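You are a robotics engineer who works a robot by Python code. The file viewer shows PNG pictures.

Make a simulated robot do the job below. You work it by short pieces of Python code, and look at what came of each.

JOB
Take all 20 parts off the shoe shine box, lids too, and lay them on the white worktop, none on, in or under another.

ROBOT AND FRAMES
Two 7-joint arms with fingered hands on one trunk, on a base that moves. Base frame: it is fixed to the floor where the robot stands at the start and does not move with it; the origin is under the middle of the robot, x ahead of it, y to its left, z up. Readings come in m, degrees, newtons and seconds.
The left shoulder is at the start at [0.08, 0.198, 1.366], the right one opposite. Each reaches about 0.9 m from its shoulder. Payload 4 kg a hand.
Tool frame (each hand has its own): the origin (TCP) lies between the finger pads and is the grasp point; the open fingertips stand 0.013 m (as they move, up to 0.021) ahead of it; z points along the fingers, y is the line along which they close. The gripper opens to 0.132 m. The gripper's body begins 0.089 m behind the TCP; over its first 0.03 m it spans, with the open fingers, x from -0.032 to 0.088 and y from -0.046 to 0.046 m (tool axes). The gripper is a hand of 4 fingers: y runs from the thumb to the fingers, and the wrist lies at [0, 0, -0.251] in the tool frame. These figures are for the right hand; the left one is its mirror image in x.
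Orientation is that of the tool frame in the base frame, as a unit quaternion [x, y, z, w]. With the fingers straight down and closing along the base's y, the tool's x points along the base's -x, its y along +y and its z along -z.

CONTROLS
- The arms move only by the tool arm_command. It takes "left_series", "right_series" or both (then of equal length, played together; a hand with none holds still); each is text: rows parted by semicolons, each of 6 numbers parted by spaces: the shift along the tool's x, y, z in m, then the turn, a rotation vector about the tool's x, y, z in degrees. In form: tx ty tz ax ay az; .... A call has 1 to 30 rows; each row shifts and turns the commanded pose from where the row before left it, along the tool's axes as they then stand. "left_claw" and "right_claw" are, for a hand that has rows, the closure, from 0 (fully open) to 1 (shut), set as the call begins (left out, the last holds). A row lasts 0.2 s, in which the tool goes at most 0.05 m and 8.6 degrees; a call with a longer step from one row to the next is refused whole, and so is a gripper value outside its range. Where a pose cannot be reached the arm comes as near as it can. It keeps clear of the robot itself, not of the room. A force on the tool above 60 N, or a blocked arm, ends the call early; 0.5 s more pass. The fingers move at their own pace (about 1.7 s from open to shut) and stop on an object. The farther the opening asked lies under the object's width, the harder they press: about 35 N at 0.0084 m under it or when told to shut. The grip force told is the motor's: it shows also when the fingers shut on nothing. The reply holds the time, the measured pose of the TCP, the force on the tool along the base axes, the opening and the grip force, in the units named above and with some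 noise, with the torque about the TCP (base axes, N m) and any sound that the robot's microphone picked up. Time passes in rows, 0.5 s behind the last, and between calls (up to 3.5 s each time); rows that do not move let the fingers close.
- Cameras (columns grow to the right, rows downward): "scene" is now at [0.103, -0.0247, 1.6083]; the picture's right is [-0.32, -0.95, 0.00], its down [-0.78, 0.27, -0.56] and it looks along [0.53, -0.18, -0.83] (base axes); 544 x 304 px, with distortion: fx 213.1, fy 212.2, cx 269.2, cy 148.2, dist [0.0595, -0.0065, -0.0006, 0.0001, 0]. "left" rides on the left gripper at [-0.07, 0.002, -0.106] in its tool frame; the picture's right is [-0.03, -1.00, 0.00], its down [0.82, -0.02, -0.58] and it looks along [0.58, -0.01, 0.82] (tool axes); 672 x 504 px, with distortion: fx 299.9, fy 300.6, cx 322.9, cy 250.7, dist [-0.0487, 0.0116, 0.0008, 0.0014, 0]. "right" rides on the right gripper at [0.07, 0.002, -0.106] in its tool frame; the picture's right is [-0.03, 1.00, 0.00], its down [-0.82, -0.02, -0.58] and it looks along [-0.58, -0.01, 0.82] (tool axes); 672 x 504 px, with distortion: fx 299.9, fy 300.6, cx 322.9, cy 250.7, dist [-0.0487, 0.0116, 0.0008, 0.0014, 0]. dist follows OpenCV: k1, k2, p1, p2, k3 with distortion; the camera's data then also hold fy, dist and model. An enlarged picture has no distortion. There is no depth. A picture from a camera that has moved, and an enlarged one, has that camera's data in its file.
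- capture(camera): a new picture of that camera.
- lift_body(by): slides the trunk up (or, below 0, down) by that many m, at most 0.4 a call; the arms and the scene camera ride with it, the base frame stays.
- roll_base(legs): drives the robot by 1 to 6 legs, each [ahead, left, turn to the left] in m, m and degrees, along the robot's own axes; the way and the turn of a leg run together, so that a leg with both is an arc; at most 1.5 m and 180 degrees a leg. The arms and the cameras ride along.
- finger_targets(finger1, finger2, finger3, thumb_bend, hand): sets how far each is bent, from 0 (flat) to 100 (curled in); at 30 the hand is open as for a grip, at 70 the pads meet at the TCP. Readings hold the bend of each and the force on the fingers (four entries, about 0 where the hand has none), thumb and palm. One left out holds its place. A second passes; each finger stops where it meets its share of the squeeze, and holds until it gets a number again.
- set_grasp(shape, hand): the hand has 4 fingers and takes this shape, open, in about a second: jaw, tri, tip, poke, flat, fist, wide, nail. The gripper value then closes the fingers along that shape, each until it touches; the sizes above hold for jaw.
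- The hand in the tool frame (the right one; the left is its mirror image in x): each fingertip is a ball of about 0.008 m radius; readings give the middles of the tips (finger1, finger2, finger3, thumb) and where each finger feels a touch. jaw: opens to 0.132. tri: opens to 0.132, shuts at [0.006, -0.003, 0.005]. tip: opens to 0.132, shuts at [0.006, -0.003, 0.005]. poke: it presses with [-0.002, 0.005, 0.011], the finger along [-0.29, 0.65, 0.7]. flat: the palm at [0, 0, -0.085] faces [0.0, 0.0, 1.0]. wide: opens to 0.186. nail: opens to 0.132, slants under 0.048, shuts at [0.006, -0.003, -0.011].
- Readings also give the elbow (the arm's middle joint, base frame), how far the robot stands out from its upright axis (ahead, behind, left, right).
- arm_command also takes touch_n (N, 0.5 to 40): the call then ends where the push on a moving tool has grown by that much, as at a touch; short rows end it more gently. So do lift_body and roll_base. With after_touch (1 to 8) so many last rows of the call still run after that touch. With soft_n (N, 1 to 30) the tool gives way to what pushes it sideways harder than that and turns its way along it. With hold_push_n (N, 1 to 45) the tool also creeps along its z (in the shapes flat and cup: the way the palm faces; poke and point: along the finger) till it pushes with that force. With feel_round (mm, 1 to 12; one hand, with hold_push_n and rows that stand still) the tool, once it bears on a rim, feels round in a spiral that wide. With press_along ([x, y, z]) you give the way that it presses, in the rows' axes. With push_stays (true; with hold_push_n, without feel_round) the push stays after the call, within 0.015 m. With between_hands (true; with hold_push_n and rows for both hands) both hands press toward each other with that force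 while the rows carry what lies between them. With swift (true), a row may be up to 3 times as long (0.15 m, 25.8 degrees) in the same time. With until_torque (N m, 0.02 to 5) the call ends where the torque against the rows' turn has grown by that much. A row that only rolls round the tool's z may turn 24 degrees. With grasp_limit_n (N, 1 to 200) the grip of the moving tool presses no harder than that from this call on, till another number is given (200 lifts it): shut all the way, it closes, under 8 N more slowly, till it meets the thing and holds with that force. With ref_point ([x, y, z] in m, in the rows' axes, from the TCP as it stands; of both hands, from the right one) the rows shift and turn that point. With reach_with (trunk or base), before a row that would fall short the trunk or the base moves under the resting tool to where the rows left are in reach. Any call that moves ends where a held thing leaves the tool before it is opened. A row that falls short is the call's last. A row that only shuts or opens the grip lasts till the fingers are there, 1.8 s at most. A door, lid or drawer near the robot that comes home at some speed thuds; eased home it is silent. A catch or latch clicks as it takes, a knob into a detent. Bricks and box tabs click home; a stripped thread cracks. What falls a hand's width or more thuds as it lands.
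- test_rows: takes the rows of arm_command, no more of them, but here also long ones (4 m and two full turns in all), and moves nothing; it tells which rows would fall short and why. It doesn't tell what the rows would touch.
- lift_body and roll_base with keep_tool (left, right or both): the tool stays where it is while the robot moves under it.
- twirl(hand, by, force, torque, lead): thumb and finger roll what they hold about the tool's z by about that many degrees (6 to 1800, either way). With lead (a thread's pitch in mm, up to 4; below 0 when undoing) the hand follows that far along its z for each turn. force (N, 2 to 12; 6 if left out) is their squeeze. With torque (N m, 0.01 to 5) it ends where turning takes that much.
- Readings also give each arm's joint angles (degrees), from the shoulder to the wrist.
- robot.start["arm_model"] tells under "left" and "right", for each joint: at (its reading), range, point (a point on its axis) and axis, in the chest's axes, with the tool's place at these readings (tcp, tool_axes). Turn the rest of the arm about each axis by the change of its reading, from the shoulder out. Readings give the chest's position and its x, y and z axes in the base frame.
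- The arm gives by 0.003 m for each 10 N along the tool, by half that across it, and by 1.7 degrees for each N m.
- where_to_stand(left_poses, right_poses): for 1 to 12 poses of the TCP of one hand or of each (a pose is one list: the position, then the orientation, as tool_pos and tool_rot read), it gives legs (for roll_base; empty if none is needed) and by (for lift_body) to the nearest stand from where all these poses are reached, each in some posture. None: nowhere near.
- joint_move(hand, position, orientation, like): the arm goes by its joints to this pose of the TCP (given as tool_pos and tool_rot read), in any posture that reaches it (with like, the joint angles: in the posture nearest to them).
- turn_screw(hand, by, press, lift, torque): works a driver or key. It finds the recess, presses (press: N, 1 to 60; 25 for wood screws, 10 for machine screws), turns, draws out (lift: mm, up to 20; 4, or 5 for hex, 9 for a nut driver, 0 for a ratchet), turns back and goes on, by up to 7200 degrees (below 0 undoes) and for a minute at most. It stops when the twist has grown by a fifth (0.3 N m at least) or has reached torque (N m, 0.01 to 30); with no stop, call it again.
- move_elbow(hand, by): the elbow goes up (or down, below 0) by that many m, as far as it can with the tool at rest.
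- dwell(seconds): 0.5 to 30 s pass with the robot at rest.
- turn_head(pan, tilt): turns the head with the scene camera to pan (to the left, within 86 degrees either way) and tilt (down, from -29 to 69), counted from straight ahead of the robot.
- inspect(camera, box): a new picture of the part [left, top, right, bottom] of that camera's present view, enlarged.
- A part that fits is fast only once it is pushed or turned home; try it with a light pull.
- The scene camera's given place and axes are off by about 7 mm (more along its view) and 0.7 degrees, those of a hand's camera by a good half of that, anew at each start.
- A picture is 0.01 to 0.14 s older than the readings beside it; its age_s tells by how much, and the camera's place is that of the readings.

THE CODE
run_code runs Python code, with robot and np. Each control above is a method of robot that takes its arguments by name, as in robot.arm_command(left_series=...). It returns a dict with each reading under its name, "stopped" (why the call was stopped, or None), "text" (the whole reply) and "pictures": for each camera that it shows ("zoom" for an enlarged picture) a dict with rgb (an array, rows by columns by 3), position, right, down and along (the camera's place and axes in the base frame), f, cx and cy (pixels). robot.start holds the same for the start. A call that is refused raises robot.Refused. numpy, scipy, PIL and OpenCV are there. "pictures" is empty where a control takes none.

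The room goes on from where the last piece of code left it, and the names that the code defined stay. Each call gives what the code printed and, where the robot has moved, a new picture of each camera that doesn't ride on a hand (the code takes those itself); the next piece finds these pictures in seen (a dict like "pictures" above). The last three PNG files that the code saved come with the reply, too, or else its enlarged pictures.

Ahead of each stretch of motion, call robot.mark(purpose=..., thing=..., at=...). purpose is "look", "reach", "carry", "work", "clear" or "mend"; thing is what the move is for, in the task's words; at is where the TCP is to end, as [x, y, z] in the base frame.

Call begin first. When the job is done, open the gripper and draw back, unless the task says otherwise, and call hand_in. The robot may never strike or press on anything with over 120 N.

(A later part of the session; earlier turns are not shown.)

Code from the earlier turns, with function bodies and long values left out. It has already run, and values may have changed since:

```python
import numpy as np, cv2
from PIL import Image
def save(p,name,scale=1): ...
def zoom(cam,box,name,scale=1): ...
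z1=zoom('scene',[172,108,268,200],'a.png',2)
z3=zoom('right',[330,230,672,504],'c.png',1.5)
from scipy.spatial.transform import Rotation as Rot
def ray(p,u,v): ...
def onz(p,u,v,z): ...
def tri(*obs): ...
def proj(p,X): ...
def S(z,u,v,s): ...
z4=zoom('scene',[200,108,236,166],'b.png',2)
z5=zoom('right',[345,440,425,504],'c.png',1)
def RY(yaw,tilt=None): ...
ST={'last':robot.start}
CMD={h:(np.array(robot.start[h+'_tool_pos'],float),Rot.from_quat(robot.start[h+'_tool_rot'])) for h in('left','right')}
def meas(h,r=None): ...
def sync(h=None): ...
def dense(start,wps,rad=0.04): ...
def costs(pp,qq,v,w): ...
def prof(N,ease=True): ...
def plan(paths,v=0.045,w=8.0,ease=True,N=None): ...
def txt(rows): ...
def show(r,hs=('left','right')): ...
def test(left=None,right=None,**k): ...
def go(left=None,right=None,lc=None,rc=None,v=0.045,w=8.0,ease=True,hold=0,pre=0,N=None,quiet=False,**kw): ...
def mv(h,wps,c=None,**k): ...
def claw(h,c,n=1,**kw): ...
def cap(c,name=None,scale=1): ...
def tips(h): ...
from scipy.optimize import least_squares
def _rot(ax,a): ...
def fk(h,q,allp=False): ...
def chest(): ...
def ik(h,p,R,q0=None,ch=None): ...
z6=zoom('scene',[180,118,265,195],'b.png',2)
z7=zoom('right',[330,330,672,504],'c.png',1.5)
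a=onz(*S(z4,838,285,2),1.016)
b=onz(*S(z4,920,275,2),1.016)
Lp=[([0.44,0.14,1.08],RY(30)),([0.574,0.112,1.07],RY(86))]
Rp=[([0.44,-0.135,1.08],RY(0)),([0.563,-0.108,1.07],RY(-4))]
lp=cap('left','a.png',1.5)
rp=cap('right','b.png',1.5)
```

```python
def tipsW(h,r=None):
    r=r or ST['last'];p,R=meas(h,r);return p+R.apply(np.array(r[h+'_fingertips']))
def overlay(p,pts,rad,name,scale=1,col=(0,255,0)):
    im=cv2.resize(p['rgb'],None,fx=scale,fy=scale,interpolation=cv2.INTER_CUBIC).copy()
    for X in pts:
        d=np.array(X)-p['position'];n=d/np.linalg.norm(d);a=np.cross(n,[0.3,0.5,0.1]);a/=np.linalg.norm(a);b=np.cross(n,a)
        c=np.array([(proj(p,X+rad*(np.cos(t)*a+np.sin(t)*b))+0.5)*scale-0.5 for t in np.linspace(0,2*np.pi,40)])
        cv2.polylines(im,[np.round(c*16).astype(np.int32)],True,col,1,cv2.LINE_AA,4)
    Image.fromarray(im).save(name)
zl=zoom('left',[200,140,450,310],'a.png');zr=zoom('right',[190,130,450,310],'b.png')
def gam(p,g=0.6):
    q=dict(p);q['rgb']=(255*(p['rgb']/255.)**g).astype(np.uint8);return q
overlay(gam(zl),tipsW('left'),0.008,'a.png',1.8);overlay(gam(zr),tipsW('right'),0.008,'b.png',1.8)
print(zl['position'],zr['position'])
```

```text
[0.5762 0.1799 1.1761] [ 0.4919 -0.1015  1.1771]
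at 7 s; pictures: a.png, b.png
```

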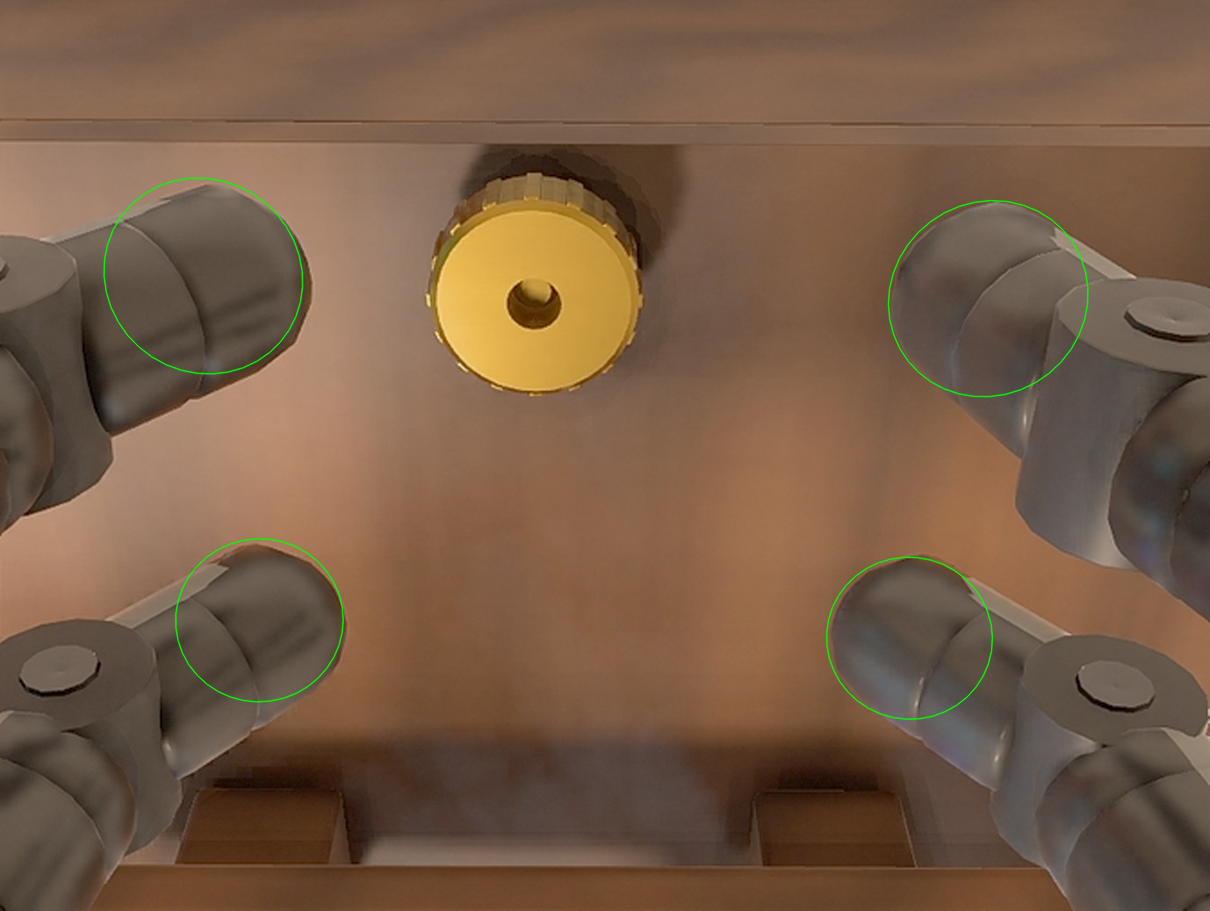

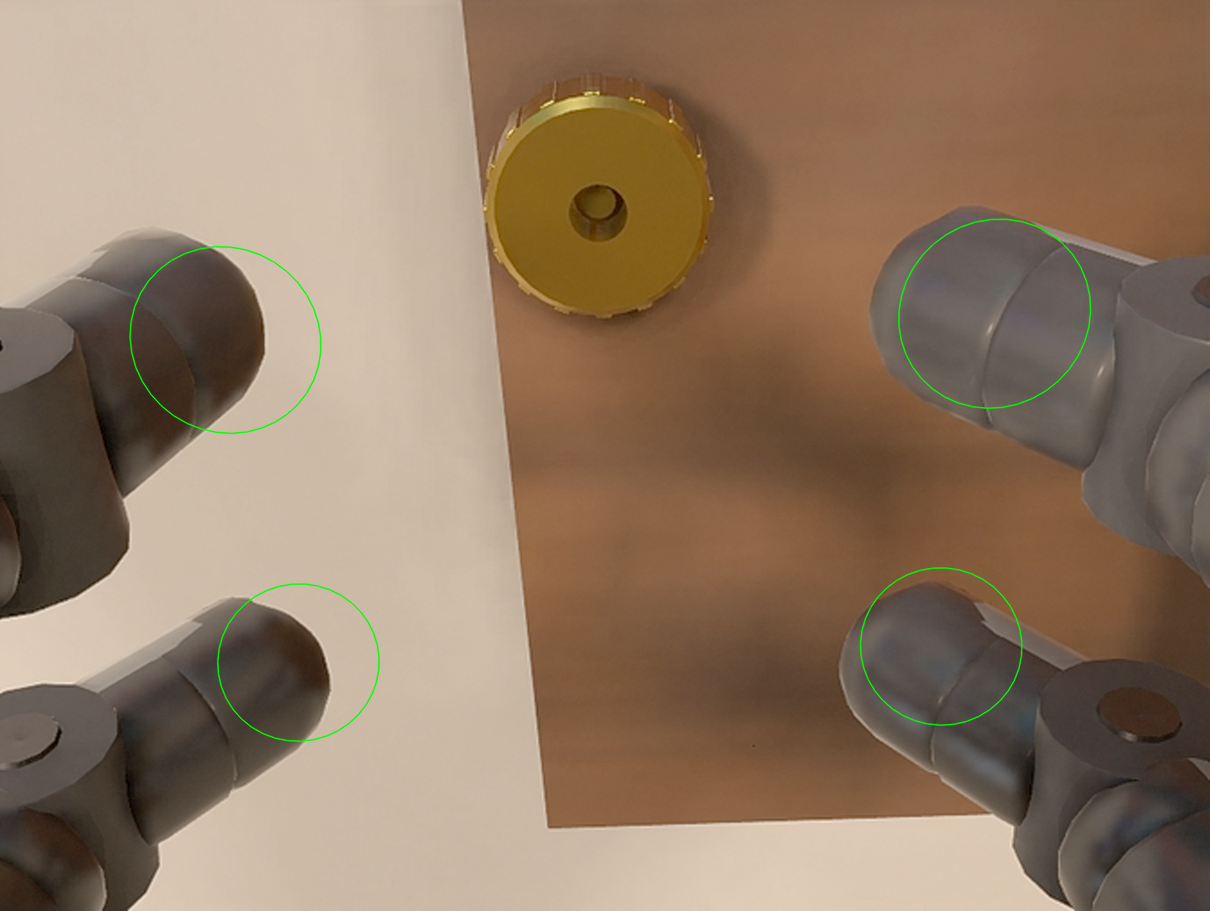

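```python
OFF={c:np.zeros(6) for c in('scene','left','right')}
def fixp(p,cam,o=None):
    o=OFF[cam] if o is None else o
    A=np.array([p['right'],p['down'],p['along']],float).T
    A2=A@Rot.from_rotvec(o[3:]).as_matrix()
    q=dict(p);q['position']=np.array(p['position'])+A@o[:3];q['right'],q['down'],q['along']=A2.T;q['raw']=p;q['cam']=cam
    return q
OBS=[]
def add(cam,p,s,**pts):
    p=p.get('raw',p)
    for n,(u,v) in pts.items(): OBS.append((cam,p,n,np.array([(u+0.5)/s-0.5,(v+0.5)/s-0.5])))
add('scene',z1,2,BL=(285,122),BR=(724,35),FR=(821,372),FL=(305,491),RN=(739,176),LN=(315,267))
add('scene',z4,2,BL=(157,191),BR=(855,53),RN=(878,278),LN=(203,422))
add('scene',z6,2,BL=(257,142),BR=(751,41),RN=(768,207),LN=(292,312))
add('right',z3,1.5,FR=(197,402),RN=(200,703));add('right',z5,1,RN=(331,377))
add('right',z7,1.5,FR=(110,111),BR=(44,527),RN=(121,419))
add('right',zr,1.8,RN=(598,212),BR=(548,827));add('right',rp,1.5,BR=(461,451),BL=(920,434))
add('left',zl,1.8,LN=(533,303));add('left',lp,1.5,FL=(191,240),BL=(744,242),BR=(631,575),RN=(471,583))
FIX={}
for h,zz,cs in(('right',zr,{(1,-1):(168,324),(1,1):(968,301),(-1,-1):(248,676),(-1,1):(921,660)}),('left',zl,{(-1,1):(209,280),(-1,-1):(990,299),(1,1):(262,624),(1,-1):(913,637)})):
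    p,R=meas(h)
    for (sx,sy),uv in cs.items():
        n=f'{h}{sx}{sy}';FIX[n]=p+R.apply([0.018*sx,0.0327*sy,0.005]);add(h,zz,1.8,**{n:uv})
PT=dict(BL=[0.6938,0.1164,0.9986],BR=[0.678,-0.133,0.9986],FR=[0.4439,-0.117,0.9986],FL=[0.4612,0.1315,0.9986],RN=[0.5605,-0.11,1.017],LN=[0.574,0.108,1.017])
def bundle():
    names=list(PT);cams=['scene','left','right']
    def f(x):
        res=[];o={c:x[6*i:6*i+6] for i,c in enumerate(cams)};P={n:x[18+3*i:21+3*i] for i,n in enumerate(names)};P.update(FIX)
        for c,p,n,uv in OBS:
            q=fixp(p,c,o[c]);d=(P[n]-q['position'])@q['along']
            sig=np.hypot(0.7,(0.0006+0.001*d)*p['f']/d)
            res+=list((proj(q,P[n])-uv)/sig)
        for c in cams:
            s=np.array([.005,.005,.008]+[np.radians(.5)]*3)*(1 if c=='scene' else .55);res+=list(o[c]/s)
        res+=[(P['RN'][2]-P['LN'][2])/0.0005]+[(P[k][2]-P['BL'][2])/0.0005 for k in('BR','FR','FL')]
        return np.array(res)
    s=least_squares(f,np.concatenate([OFF[c] for c in cams]+[PT[n] for n in names]),x_scale=0.001)
    for i,c in enumerate(cams): OFF[c]=s.x[6*i:6*i+6];print(c,(OFF[c][:3]*1000).round(1),np.degrees(OFF[c][3:]).round(2))
    for i,n in enumerate(names): PT[n]=s.x[18+3*i:21+3*i];print(n,PT[n])
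    print('rms',np.sqrt(np.mean(s.fun**2)),np.abs(s.fun).max())
bundle()
```

```text
scene [2.4 1.9 9.6] [-0.34 -0.19 -0.72]
left [-0.7 -0.  -1.9] [-0.16 -0.17  0.04]
right [ 3.2 -0.3  7.8] [-0.01  0.03 -0.11]
BL [0.6777 0.1156 0.9985]
BR [ 0.6662 -0.1288  0.9984]
FR [ 0.4385 -0.1171  0.9985]
FL [0.4512 0.1275 0.9985]
RN [ 0.5524 -0.108   1.0142]
LN [0.5637 0.1068 1.0142]
rms 0.44449085195037186 1.7827277783530835
at 7 s; pictures: none, as the robot has not moved
```

```python
def cap(c,name=None,scale=1):
    r=robot.capture(camera=c);p=fixp(r['pictures'][c],c)
    if name: save(p,name,scale)
    return p
def zoom(cam,box,name=None,scale=1,g=None):
    r=robot.inspect(camera=cam,box=[int(b) for b in box]); z=fixp(r['pictures']['zoom'],cam)
    if name: save(gam(z,g) if g else z,name,scale)
    return z
for i in range(4):
    r=robot.capture(camera='right');print(r.get('time'),r.get('right_tool_pos'),r.get('left_tool_pos'),r.get('right_tool_rot'),r['pictures']['right']['position'])
q=fixp(zr,'right');print(np.linalg.norm(onz(*S(q,486,208,1.8),1.0132)-onz(*S(q,711,202,1.8),1.0132)))
q=fixp(zl,'left');print(np.linalg.norm(onz(*S(q,428,299,1.8),1.0132)-onz(*S(q,641,301,1.8),1.0132)))
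print(ST['last']['text'])
```

```text
None None None None [ 0.4919 -0.1015  1.1771]
None None None None [ 0.4919 -0.1015  1.1771]
None None None None [ 0.4919 -0.1015  1.1771]
None None None None [ 0.4919 -0.1015  1.1771]
0.026332418192352474
0.02642374084075288
time: 7.1
left_tool_pos: [0.5719, 0.1127, 1.0701]
left_tool_rot: [-0.682, 0.731, -0.001, -0.001]
left_contact_force: [1.0, -0.2, 0.0]
left_moment: [0.0, -0.02, 0.03]
left_grip_width: 0.0498
left_grip_force: 0.1
left_shape: tip
left_bend: [55.0, 55.0, 55.0, 54.0]
left_finger forces: [0.0, 0.1, 0.0, 0.1, 0.1, 0.1]
left_fingertips: [[-0.018, 0.032, 0.0058], [0.0179, 0.0314, 0.006], [0.0183, -0.0324, 0.0058], [-0.0183, -0.0331, 0.0043]]
left_joint angles: [-9.9, 12.0, 53.7, 48.3, 117.5, 151.0, -56.7]
left_elbow: [0.2801, 0.1635, 1.2332]
right_tool_pos: [0.5596, -0.1093, 1.0715]
right_tool_rot: [0.036, 0.999, -0.003, 0.001]
right_contact_force: [-0.2, -0.3, 0.4]
right_moment: [0.03, -0.03, 0.01]
right_grip_width: 0.0493
right_grip_force: 0.1
right_shape: tip
right_bend: [55.0, 55.0, 55.0, 55.0]
right_finger forces: [0.1, 0.0, 0.1, 0.0, 0.0, 0.0]
right_fingertips: [[0.0186, 0.0333, 0.0051], [-0.0175, 0.0327, 0.0053], [-0.0172, -0.0325, 0.0045], [0.018, -0.0332, 0.0049]]
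right_joint angles: [-10.6, 6.6, 63.0, 42.7, 120.6, 146.6, 45.6]
right_elbow: [0.2647, -0.1633, 1.2418]
left joints allow a turn about the tool's z of: [130.0, -240.0]
right joints allow a turn about the tool's z of: [140.0, -230.0]
trunk travel left (down, up): [-0.835, 0.005]
robot x, y, heading: [0.0015, 0.0004, 0.1]
stands out: [0.643, 0.275, 0.276, 0.277]
chest position: [0.0036, 0.0006, 1.432]
chest axes: [[1.0, 0.0, -0.0026], [0.0, 1.0, 0.0], [0.0026, 0.0, 1.0]]
head pan, tilt: [-19.0, 55.8]
at 7 s; pictures: none, as the robot has not moved
```

```python
sync()
RN=PT['RN'].copy();LN=PT['LN'].copy()
robot.mark(purpose='reach',thing='both thumb nuts',at=[float(RN[0]),float(RN[1]),1.0155])
Lp=[([LN[0],LN[1],1.035],RY(10)),([LN[0],LN[1],1.0155],RY(-12))]
Rp=[([RN[0],RN[1],1.035],RY(-88)),([RN[0],RN[1],1.0155],RY(-112))]
test(Lp,Rp)
r=go(Lp,Rp,lc=0.72,rc=0.72,touch_n=6,hold=1)
tips('left');tips('right');print(r['left_joint angles'],r['right_joint angles'])
zl=zoom('left',[200,150,450,320],'a.png',1.5,0.7);zr=zoom('right',[190,150,440,320],'b.png',1.5,0.7)
```

```text
rows 15 every row is in reach
left fingertips at the last pose, as now bent (base frame): [[0.589, 0.134, 1.01], [0.553, 0.141, 1.01], [0.54, 0.078, 1.01], [0.575, 0.07, 1.011]]
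right fingertips at the last pose, as now bent (base frame): [[0.592, -0.103, 1.01], [0.578, -0.137, 1.01], [0.517, -0.112, 1.01], [0.53, -0.079, 1.01]]
left t 11.4 pos [0.5646 0.1062 1.0171] ypr [-11.7  -0.1   0.1] F [-0.4, -0.3, -0.5] M [-0.04, -0.03, -0.07] w 0.0369 gf 0.1 ff [0.2, 0.0, 0.1, 0.0, 0.0, 0.0] err [ 0.9 -0.6  1.6]
right t 11.4 pos [ 0.5549 -0.1087  1.0149] ypr [-112.     0.2   -0.1] F [-0.1, -0.3, 0.7] M [-0.02, 0.01, -0.02] w 0.0371 gf 0.0 ff [0.1, 0.0, 0.9, 0.1, 0.0, 0.1] err [ 2.5 -0.7 -0.6]
  > right_touch: [-, -, [-0.0199, -0.0261, 0.0141], -]
  > left joints allow a turn about the tool's z of: [40.0, -330.0]
  > right joints allow a turn about the tool's z of: [30.0, -340.0]
left tip w 0.0369 [[-0.018, 0.0262, 0.0055], [0.018, 0.0262, 0.005], [0.0176, -0.0255, 0.005], [-0.0179, -0.0268, 0.0058]] [59.0, 59.0, 59.0, 59.0]
right tip w 0.0371 [[0.0178, 0.0256, 0.0048], [-0.0179, 0.0264, 0.0056], [-0.0183, -0.0253, 0.0047], [0.0178, -0.026, 0.005]] [59.0, 59.0, 59.0, 59.0]
[-10.9, 5.1, 61.6, 37.1, 132.7, 130.1, -138.0] [-10.6, 15.7, 27.6, 71.4, 116.6, 152.2, 148.9]
at 11 s; pictures: scene, a.png, b.png
```

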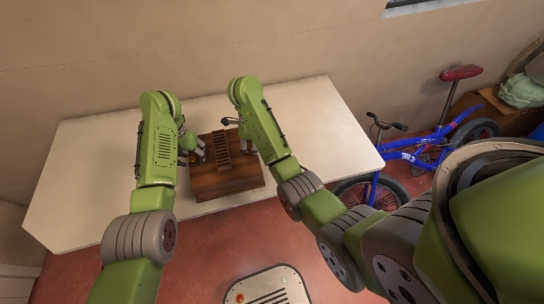

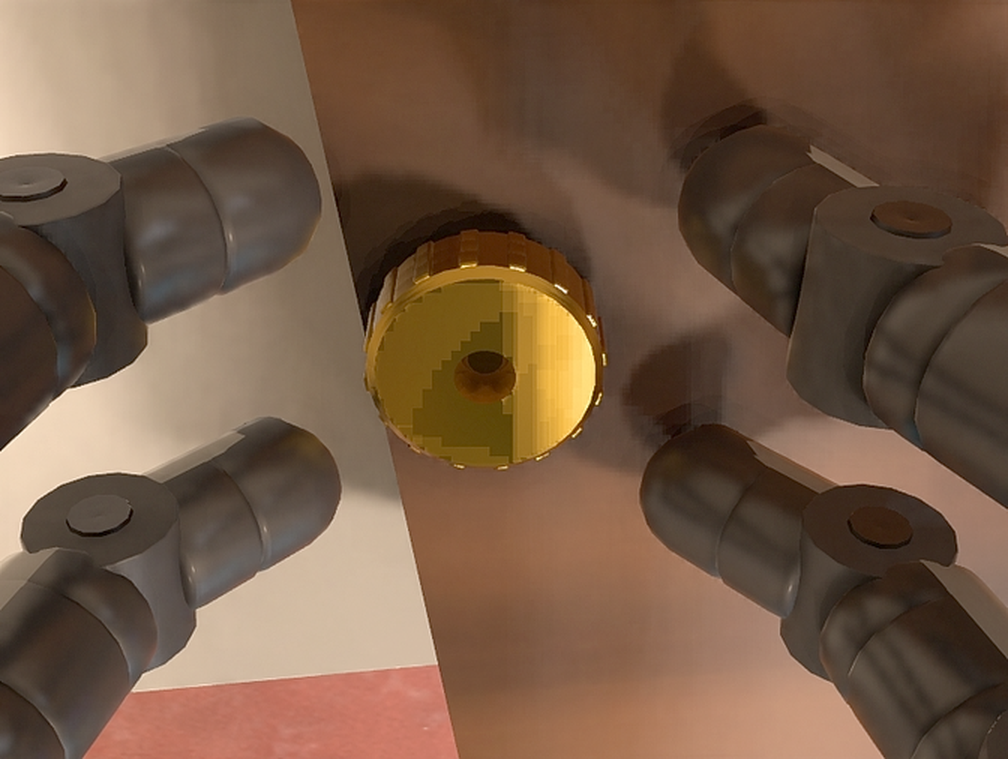

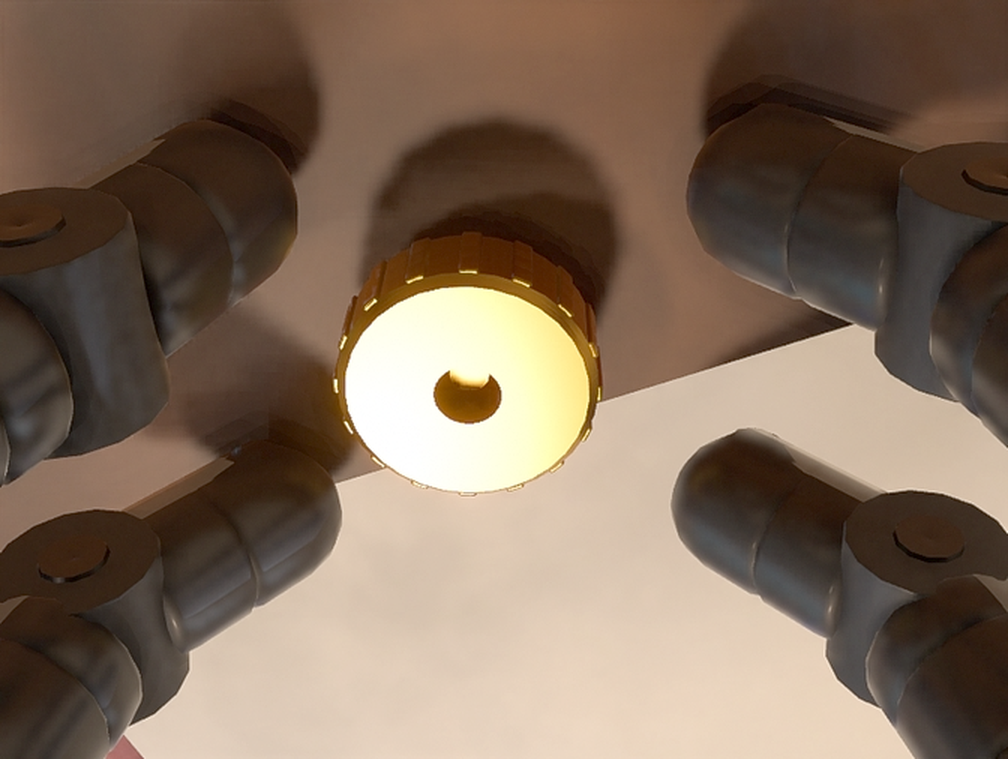

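```python
def bysize(p,a,b,c,s,dia):
    o,da=ray(*S(p,*a,s));_,db=ray(*S(p,*b,s));_,dc=ray(*S(p,*c,s))
    ang=np.arccos(da@db);return o+dc*dia/2/np.tan(ang/2)
for h,p,a,b,c in(('left',zl,(363,372),(607,372),(485,376)),('right',zr,(333,388),(602,388),(467,396))):
    X=bysize(p,a,b,c,1.5,0.0264);tp,R=meas(h);print(h,X,R.inv().apply(X-tp))
    for z in(1.014,1.016):
        X=onz(*S(p,*c,1.5),z);print('   ',X,R.inv().apply(X-tp))
add('left',zl,1.5,LN=(485,376));add('right',zr,1.5,RN=(467,396))
for h,zz,cs in(('right',zr,{(1,-1):(212,204),(1,1):(771,186),(-1,-1):(271,509),(-1,1):(741,499)}),('left',zl,{(-1,1):(238,198),(-1,-1):(759,204),(1,1):(274,484),(1,-1):(707,491)})):
    p,R=meas(h)
    for (sx,sy),uv in cs.items():
        n=f'{h}{sx}{sy}b';FIX[n]=p+R.apply([0.018*sx,0.026*sy,0.005]);add(h,zz,1.5,**{n:uv})
bundle()
```

```text
left [0.5665 0.1061 1.0138] [-0.0019  0.0003  0.0033]
    [0.5666 0.1061 1.014 ] [-0.002   0.0003  0.0031]
    [0.5678 0.1059 1.016 ] [-0.0032  0.0003  0.0011]
right [ 0.5528 -0.1067  1.0155] [ 0.0011 -0.0027 -0.0006]
    [ 0.5523 -0.1075  1.014 ] [ 0.0001 -0.0028  0.0009]
    [ 0.553  -0.1064  1.016 ] [ 0.0014 -0.0026 -0.0011]
scene [ 2.4  1.9 11.3] [-0.31 -0.2  -0.68]
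left [-1.1  1.7 -1.5] [-0.03 -0.07  0.07]
right [3.2 0.3 8.1] [-0.03  0.02 -0.11]
BL [0.6775 0.1147 0.9992]
BR [ 0.666  -0.1289  0.9991]
FR [ 0.4384 -0.1173  0.9992]
FL [0.4514 0.1264 0.9993]
RN [ 0.5525 -0.1081  1.0145]
LN [0.5643 0.1061 1.0144]
rms 0.7641845477613847 2.6296039727499054
at 11 s; pictures: none, as the robot has not moved
```

```python
for h,p,a,b,c in(('left',fixp(zl['raw'],'left'),(363,372),(607,372),(485,376)),('right',fixp(zr['raw'],'right'),(333,388),(602,388),(467,396))):
    X=bysize(p,a,b,c,1.5,0.0264);tp,R=meas(h);print(h,X,R.inv().apply(X-tp))
def rel(h,t): return (CMD[h][0]+CMD[h][1].apply(t),CMD[h][1])
robot.mark(purpose='work',thing='undo both thumb nuts',at=[float(RN[0]),float(RN[1]),1.017])
r=go([rel('left',[-0.001,0.0008,0.0003])],[rel('right',[0.0007,-0.0029,-0.0015])],lc=1,rc=1,hold=4,grasp_limit_n=30)
tips('left');tips('right')
zl=zoom('left',[200,150,450,320],'a.png',1.5,0.7);zr=zoom('right',[190,150,440,320],'b.png',1.5,0.7)
```

```text
left [0.5652 0.1066 1.0144] [-0.0005  0.0005  0.0027]
right [ 0.5525 -0.1072  1.0156] [ 0.0005 -0.0028 -0.0007]
left t 12.9 pos [0.5635 0.108  1.0153] ypr [-11.7  -0.1   0.1] F [0.5, 0.5, -0.3] M [0.04, -0.01, 0.0] w 0.0029 gf 0.1 ff [0.0, 0.1, 0.1, 0.0, 0.0, 0.0] err [-1.3  0.6  0.1]
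right t 12.9 pos [ 0.5518 -0.1068  1.0159] ypr [-112.     0.2   -0.1] F [0.3, 0.0, -0.7] M [-0.02, -0.03, 0.01] w 0.0036 gf 0.0 ff [0.5, 0.3, 0.1, 0.0, 0.1, 0.1] err [ 1.8 -0.5 -1.1]
  > left_mean force: [0.26, 0.24, -0.16]
  > right_mean force: [0.37, 0.04, -0.16]
  > right_touch: [[0.0112, 0.0058, 0.0058], [-0.0121, 0.0052, 0.0057], -, -]
  > left joints allow a turn about the tool's z of: [40.0, -330.0]
  > right joints allow a turn about the tool's z of: [30.0, -340.0]
left tip w 0.0029 [[-0.0179, 0.0121, 0.0048], [0.018, 0.0121, 0.0055], [0.0184, -0.0119, 0.0048], [-0.0182, -0.0071, 0.0051]] [68.0, 68.0, 68.0, 70.0]
right tip w 0.0036 [[0.0172, 0.0094, 0.0061], [-0.0182, 0.0092, 0.0073], [-0.0177, -0.0083, 0.0049], [0.0184, -0.0096, 0.0055]] [69.0, 69.0, 69.0, 68.0]
at 13 s; pictures: scene, a.png, b.png
```

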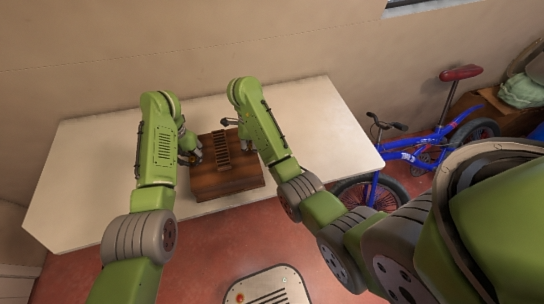

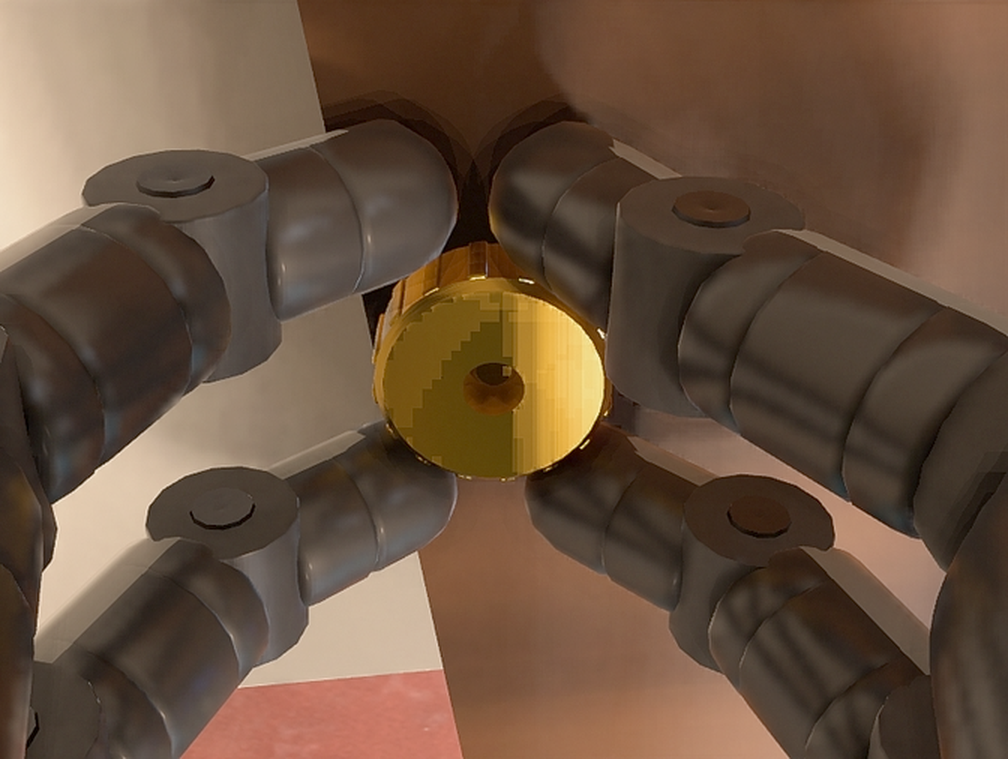

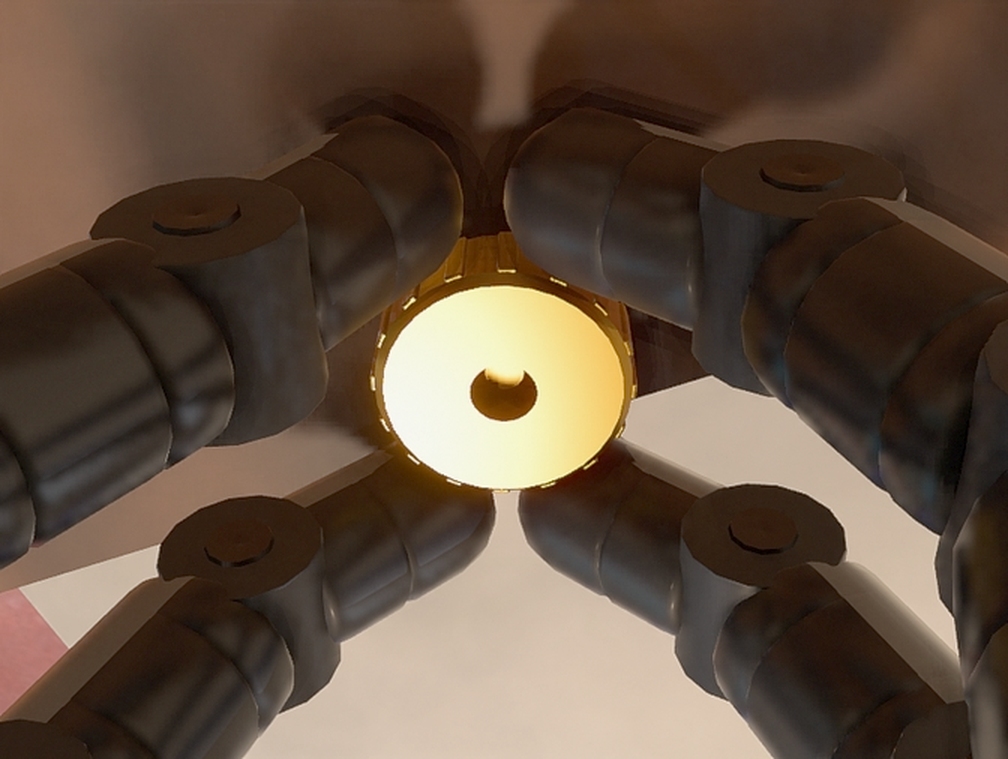

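```python
r=robot.arm_command(left_series='0 0 0 0 0 0',right_series='0 0 0 0 0 0',left_claw=1.0,right_claw=1.0);ST['last']=r;show(r);tips('left');tips('right')
```

```text
left t 14.3 pos [0.5651 0.1067 1.014 ] ypr [-11.7  -0.1   0.1] F [-1.2, 0.4, 1.0] M [-0.04, -0.03, -0.03] w 0.0001 gf 21.6 ff [0.0, 0.0, 0.0, 0.1, 0.0, 0.1] err [ 0.3 -0.7 -1.2]
right t 14.3 pos [ 0.5519 -0.1069  1.0157] ypr [-111.9    0.1   -0.2] F [-0.2, 0.0, 1.0] M [-0.03, 0.02, -0.02] w 0.0 gf 22.2 ff [0.0, 0.0, 0.0, 0.1, 0.0, 0.1] err [ 1.9 -0.6 -1.3]
  > left_mean force: [-1.26, -0.23, -0.14]
  > right_mean force: [0.49, -0.61, 0.14]
  > left joints allow a turn about the tool's z of: [40.0, -330.0]
  > right joints allow a turn about the tool's z of: [30.0, -350.0]
left tip w 0.0001 [[-0.0186, 0.0058, 0.0039], [0.0172, 0.0028, 0.003], [0.0181, -0.0044, 0.0033], [-0.0186, -0.0009, 0.0036]] [72.0, 73.0, 72.0, 70.0]
right tip w 0.0 [[0.0183, 0.0045, 0.005], [-0.0184, 0.0057, 0.0055], [-0.0178, -0.0038, 0.005], [0.019, -0.0043, 0.0045]] [72.0, 71.0, 72.0, 72.0]
at 14 s; pictures: scene
```

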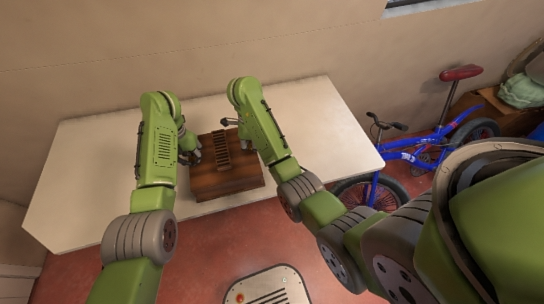

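```python
zl=zoom('left',[200,150,450,320],'a.png',1.5,0.7);zr=zoom('right',[190,150,440,320],'b.png',1.5,0.7)
print(r['text'])
```

```text
time: 14.3
left_tool_pos: [0.5651, 0.1067, 1.014]
left_tool_rot: [0.102, 0.995, 0.001, 0.001]
left_contact_force: [-1.2, 0.4, 1.0]
left_mean force: [-1.26, -0.23, -0.14]
left_moment: [-0.04, -0.03, -0.03]
left_grip_width: 0.0001
left_grip_force: 21.6
left_shape: tip
left_bend: [72.0, 73.0, 72.0, 70.0]
left_finger forces: [0.0, 0.0, 0.0, 0.1, 0.0, 0.1]
left_fingertips: [[-0.0186, 0.0058, 0.0039], [0.0172, 0.0028, 0.003], [0.0181, -0.0044, 0.0033], [-0.0186, -0.0009, 0.0036]]
left_joint angles: [-10.8, 5.3, 61.2, 37.0, 133.0, 129.8, -137.8]
left_elbow: [0.2607, 0.163, 1.2301]
right_tool_pos: [0.5519, -0.1069, 1.0157]
right_tool_rot: [0.828, 0.56, 0.0, -0.002]
right_contact_force: [-0.2, 0.0, 1.0]
right_mean force: [0.49, -0.61, 0.14]
right_moment: [-0.03, 0.02, -0.02]
right_grip_width: 0.0
right_grip_force: 22.2
right_shape: tip
right_bend: [72.0, 71.0, 72.0, 72.0]
right_finger forces: [0.0, 0.0, 0.0, 0.1, 0.0, 0.1]
right_fingertips: [[0.0183, 0.0045, 0.005], [-0.0184, 0.0057, 0.0055], [-0.0178, -0.0038, 0.005], [0.019, -0.0043, 0.0045]]
right_joint angles: [-10.9, 15.0, 28.4, 71.5, 115.7, 153.2, 148.4]
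right_elbow: [0.2598, -0.1607, 1.1697]
left joints allow a turn about the tool's z of: [40.0, -330.0]
right joints allow a turn about the tool's z of: [30.0, -350.0]
trunk travel left (down, up): [-0.842, -0.002]
robot x, y, heading: [0.0015, 0.0004, 0.1]
stands out: [0.66, 0.275, 0.277, 0.277]
chest position: [0.0041, 0.0004, 1.432]
chest axes: [[1.0, 0.0, -0.003], [0.0, 1.0, 0.0002], [0.003, -0.0002, 1.0]]
head pan, tilt: [-19.0, 55.8]
at 14 s; pictures: a.png, b.png
```

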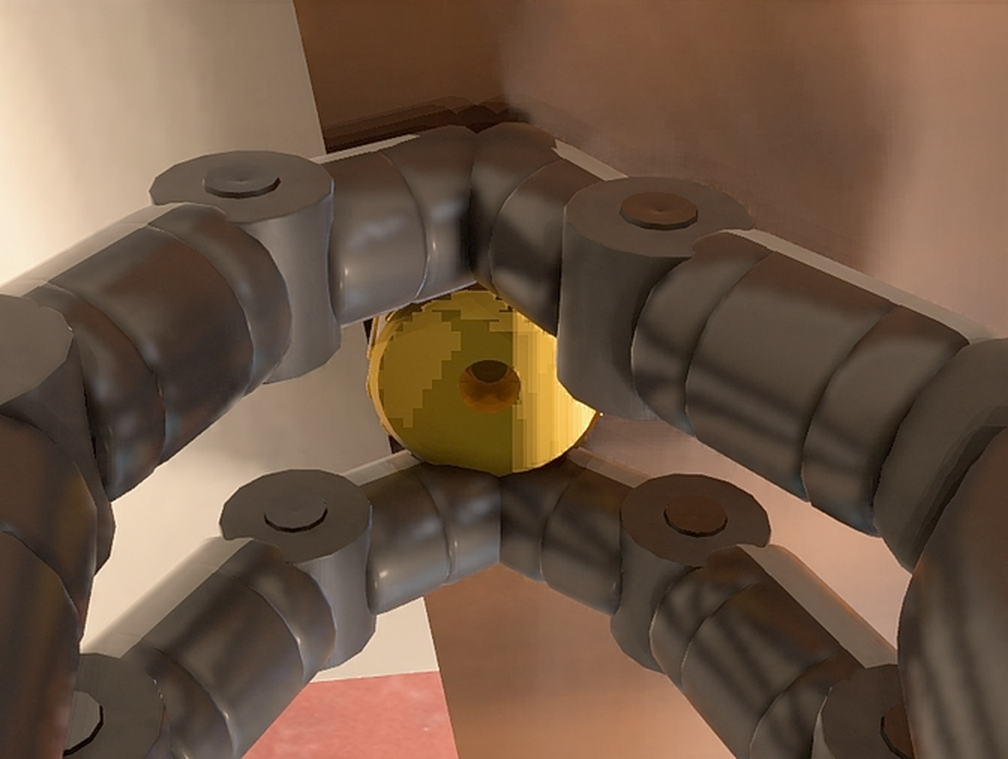

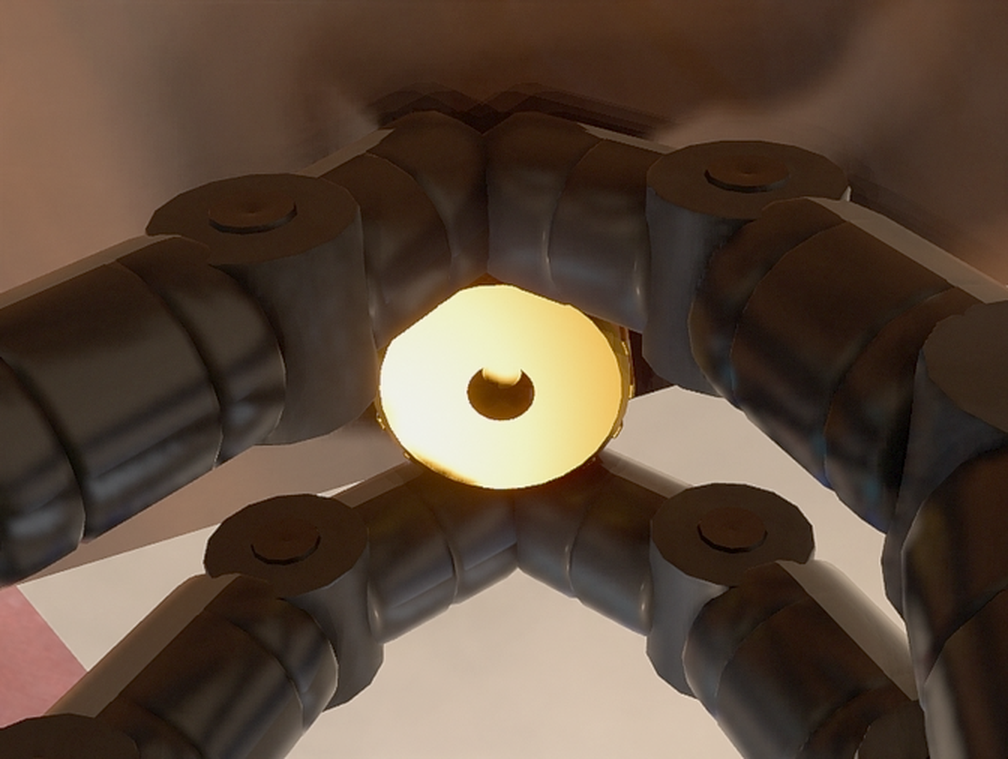

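```python
def spin(hs,deg,n,rise=0.0,lc=None,rc=None,hold=0,**kw):
    # deg: counter-clockwise seen from above
    rows=np.vstack([np.tile([0,0,-rise/n,0,0,-deg/n],(n,1)),np.zeros((hold,6))])
    a={h+'_series':txt(rows) for h in hs}
    if lc is not None:a['left_claw']=lc
    if rc is not None:a['right_claw']=rc
    r=robot.arm_command(**a,**kw);ST['last']=r
    for h in hs:
        CMD[h]=(CMD[h][0]+CMD[h][1].apply([0,0,-rise]),CMD[h][1]*Rot.from_euler('z',-deg,degrees=True))
    show(r,hs)
    if r['stopped']:
        for h in hs: sync(h)
    return r
zl0=zoom('left',[290,205,360,265]);zr0=zoom('right',[280,205,350,265])
r=spin(['left','right'],70,4,0.0)
zl1=zoom('left',[290,205,360,265]);zr1=zoom('right',[280,205,350,265])
def side(ps,name,g=0.7,scale=1):
    im=np.hstack([gam(p,g)['rgb'] for p in ps]);save({'rgb':im},name,scale)
side([zl0,zl1],'a.png');side([zr0,zr1],'b.png');tips('left');tips('right')
```

```text
left t 15.7 pos [0.5668 0.1067 1.0147] ypr [58.2  0.1  0.2] F [-2.0, -0.3, 0.3] M [0.01, 0.0, 0.0] w 0.0001 gf 21.6 ff [0.0, 0.0, 0.1, 0.0, 0.0, 0.0] err [ 2.  -0.7 -0.5]
right t 15.7 pos [ 0.5515 -0.1064  1.0162] ypr [-41.7   0.2   0.4] F [2.2, -1.9, -0.2] M [0.0, 0.0, -0.05] w 0.0 gf 29.7 ff [0.0, 0.0, 0.0, 0.1, 0.1, 0.0] err [ 1.5 -0.1 -0.8]
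  > left joints allow a turn about the tool's z of: [110.0, -260.0]
  > right joints allow a turn about the tool's z of: [100.0, -270.0]
left tip w 0.0001 [[-0.0186, 0.0058, 0.0039], [0.0187, 0.0023, 0.0022], [0.0181, -0.0044, 0.0033], [-0.0197, -0.0015, 0.0034]] [72.0, 73.0, 72.0, 70.0]
right tip w 0.0 [[0.0181, 0.003, 0.0039], [-0.0176, 0.0038, 0.0052], [-0.0178, -0.0014, 0.0039], [0.0195, -0.0028, 0.0027]] [72.0, 72.0, 73.0, 73.0]
at 16 s; pictures: scene, a.png, b.png
```

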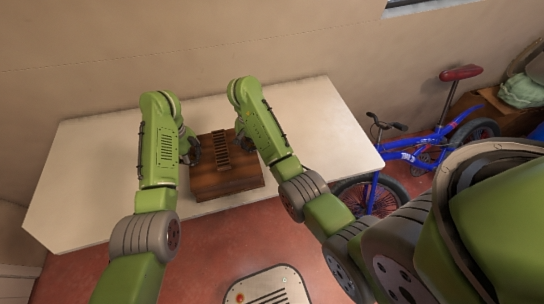

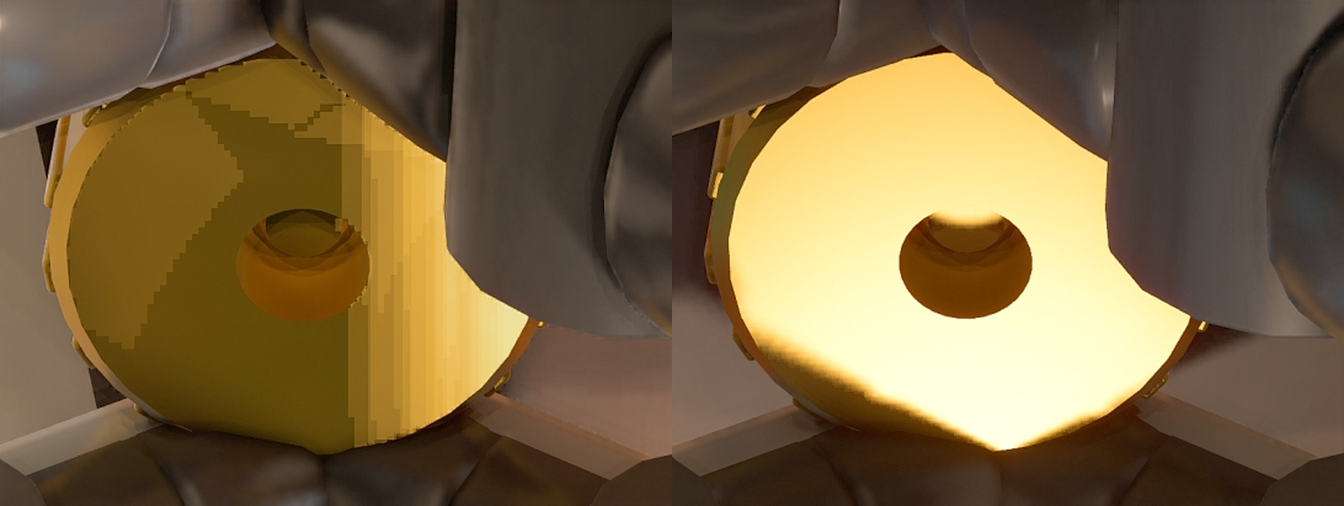

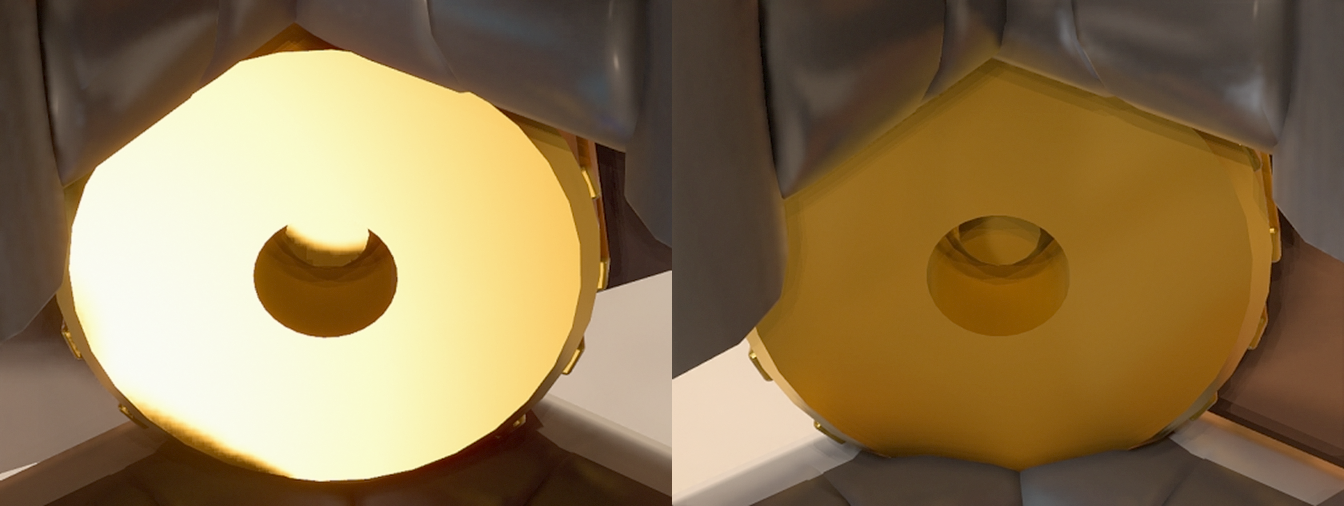

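```python
r=spin(['left','right'],236.25,10,0.0008)
zl2=zoom('left',[290,205,360,265]);zr2=zoom('right',[280,205,350,265])
side([zl1,zl2],'a.png');side([zr1,zr2],'b.png');tips('left');tips('right');print(r['left_joint angles'],r['right_joint angles'])
```

```text
left t 18.2 pos [0.5648 0.1067 1.0145] ypr [-65.6  -0.1  -0.1] F [-4.0, -0.2, -1.8] M [-0.01, 0.02, -0.04] w 0.0001 gf 30.4 ff [0.0, 0.0, 0.0, 0.0, 0.0, 0.0] err [-0.  -0.7 -1.5]
right t 18.2 pos [ 0.5509 -0.1062  1.0177] ypr [-165.5    0.    -0.2] F [2.6, -1.1, -0.4] M [0.01, 0.0, -0.02] w 0.0 gf 30.2 ff [0.2, 0.0, 0.0, 0.1, 0.1, 0.0] err [ 0.9  0.1 -0.1]
  > left joints allow a turn about the tool's z of: [340.0, -20.0]
  > right joints allow a turn about the tool's z of: [340.0, -40.0]
left tip w 0.0001 [[-0.0186, 0.0058, 0.0039], [0.0187, 0.0023, 0.0022], [0.0181, -0.0044, 0.0033], [-0.0197, -0.0015, 0.0034]] [72.0, 73.0, 72.0, 70.0]
right tip w 0.0 [[0.0177, 0.0032, 0.0046], [-0.0176, 0.0038, 0.0052], [-0.0178, -0.0014, 0.0039], [0.0195, -0.0019, 0.0025]] [72.0, 72.0, 73.0, 73.0]
[-10.6, 25.1, 11.4, 79.9, 111.8, 157.4, 146.9] [-10.9, -0.9, 78.6, 20.6, 138.6, 121.3, -135.3]
at 18 s; pictures: scene, a.png, b.png
```

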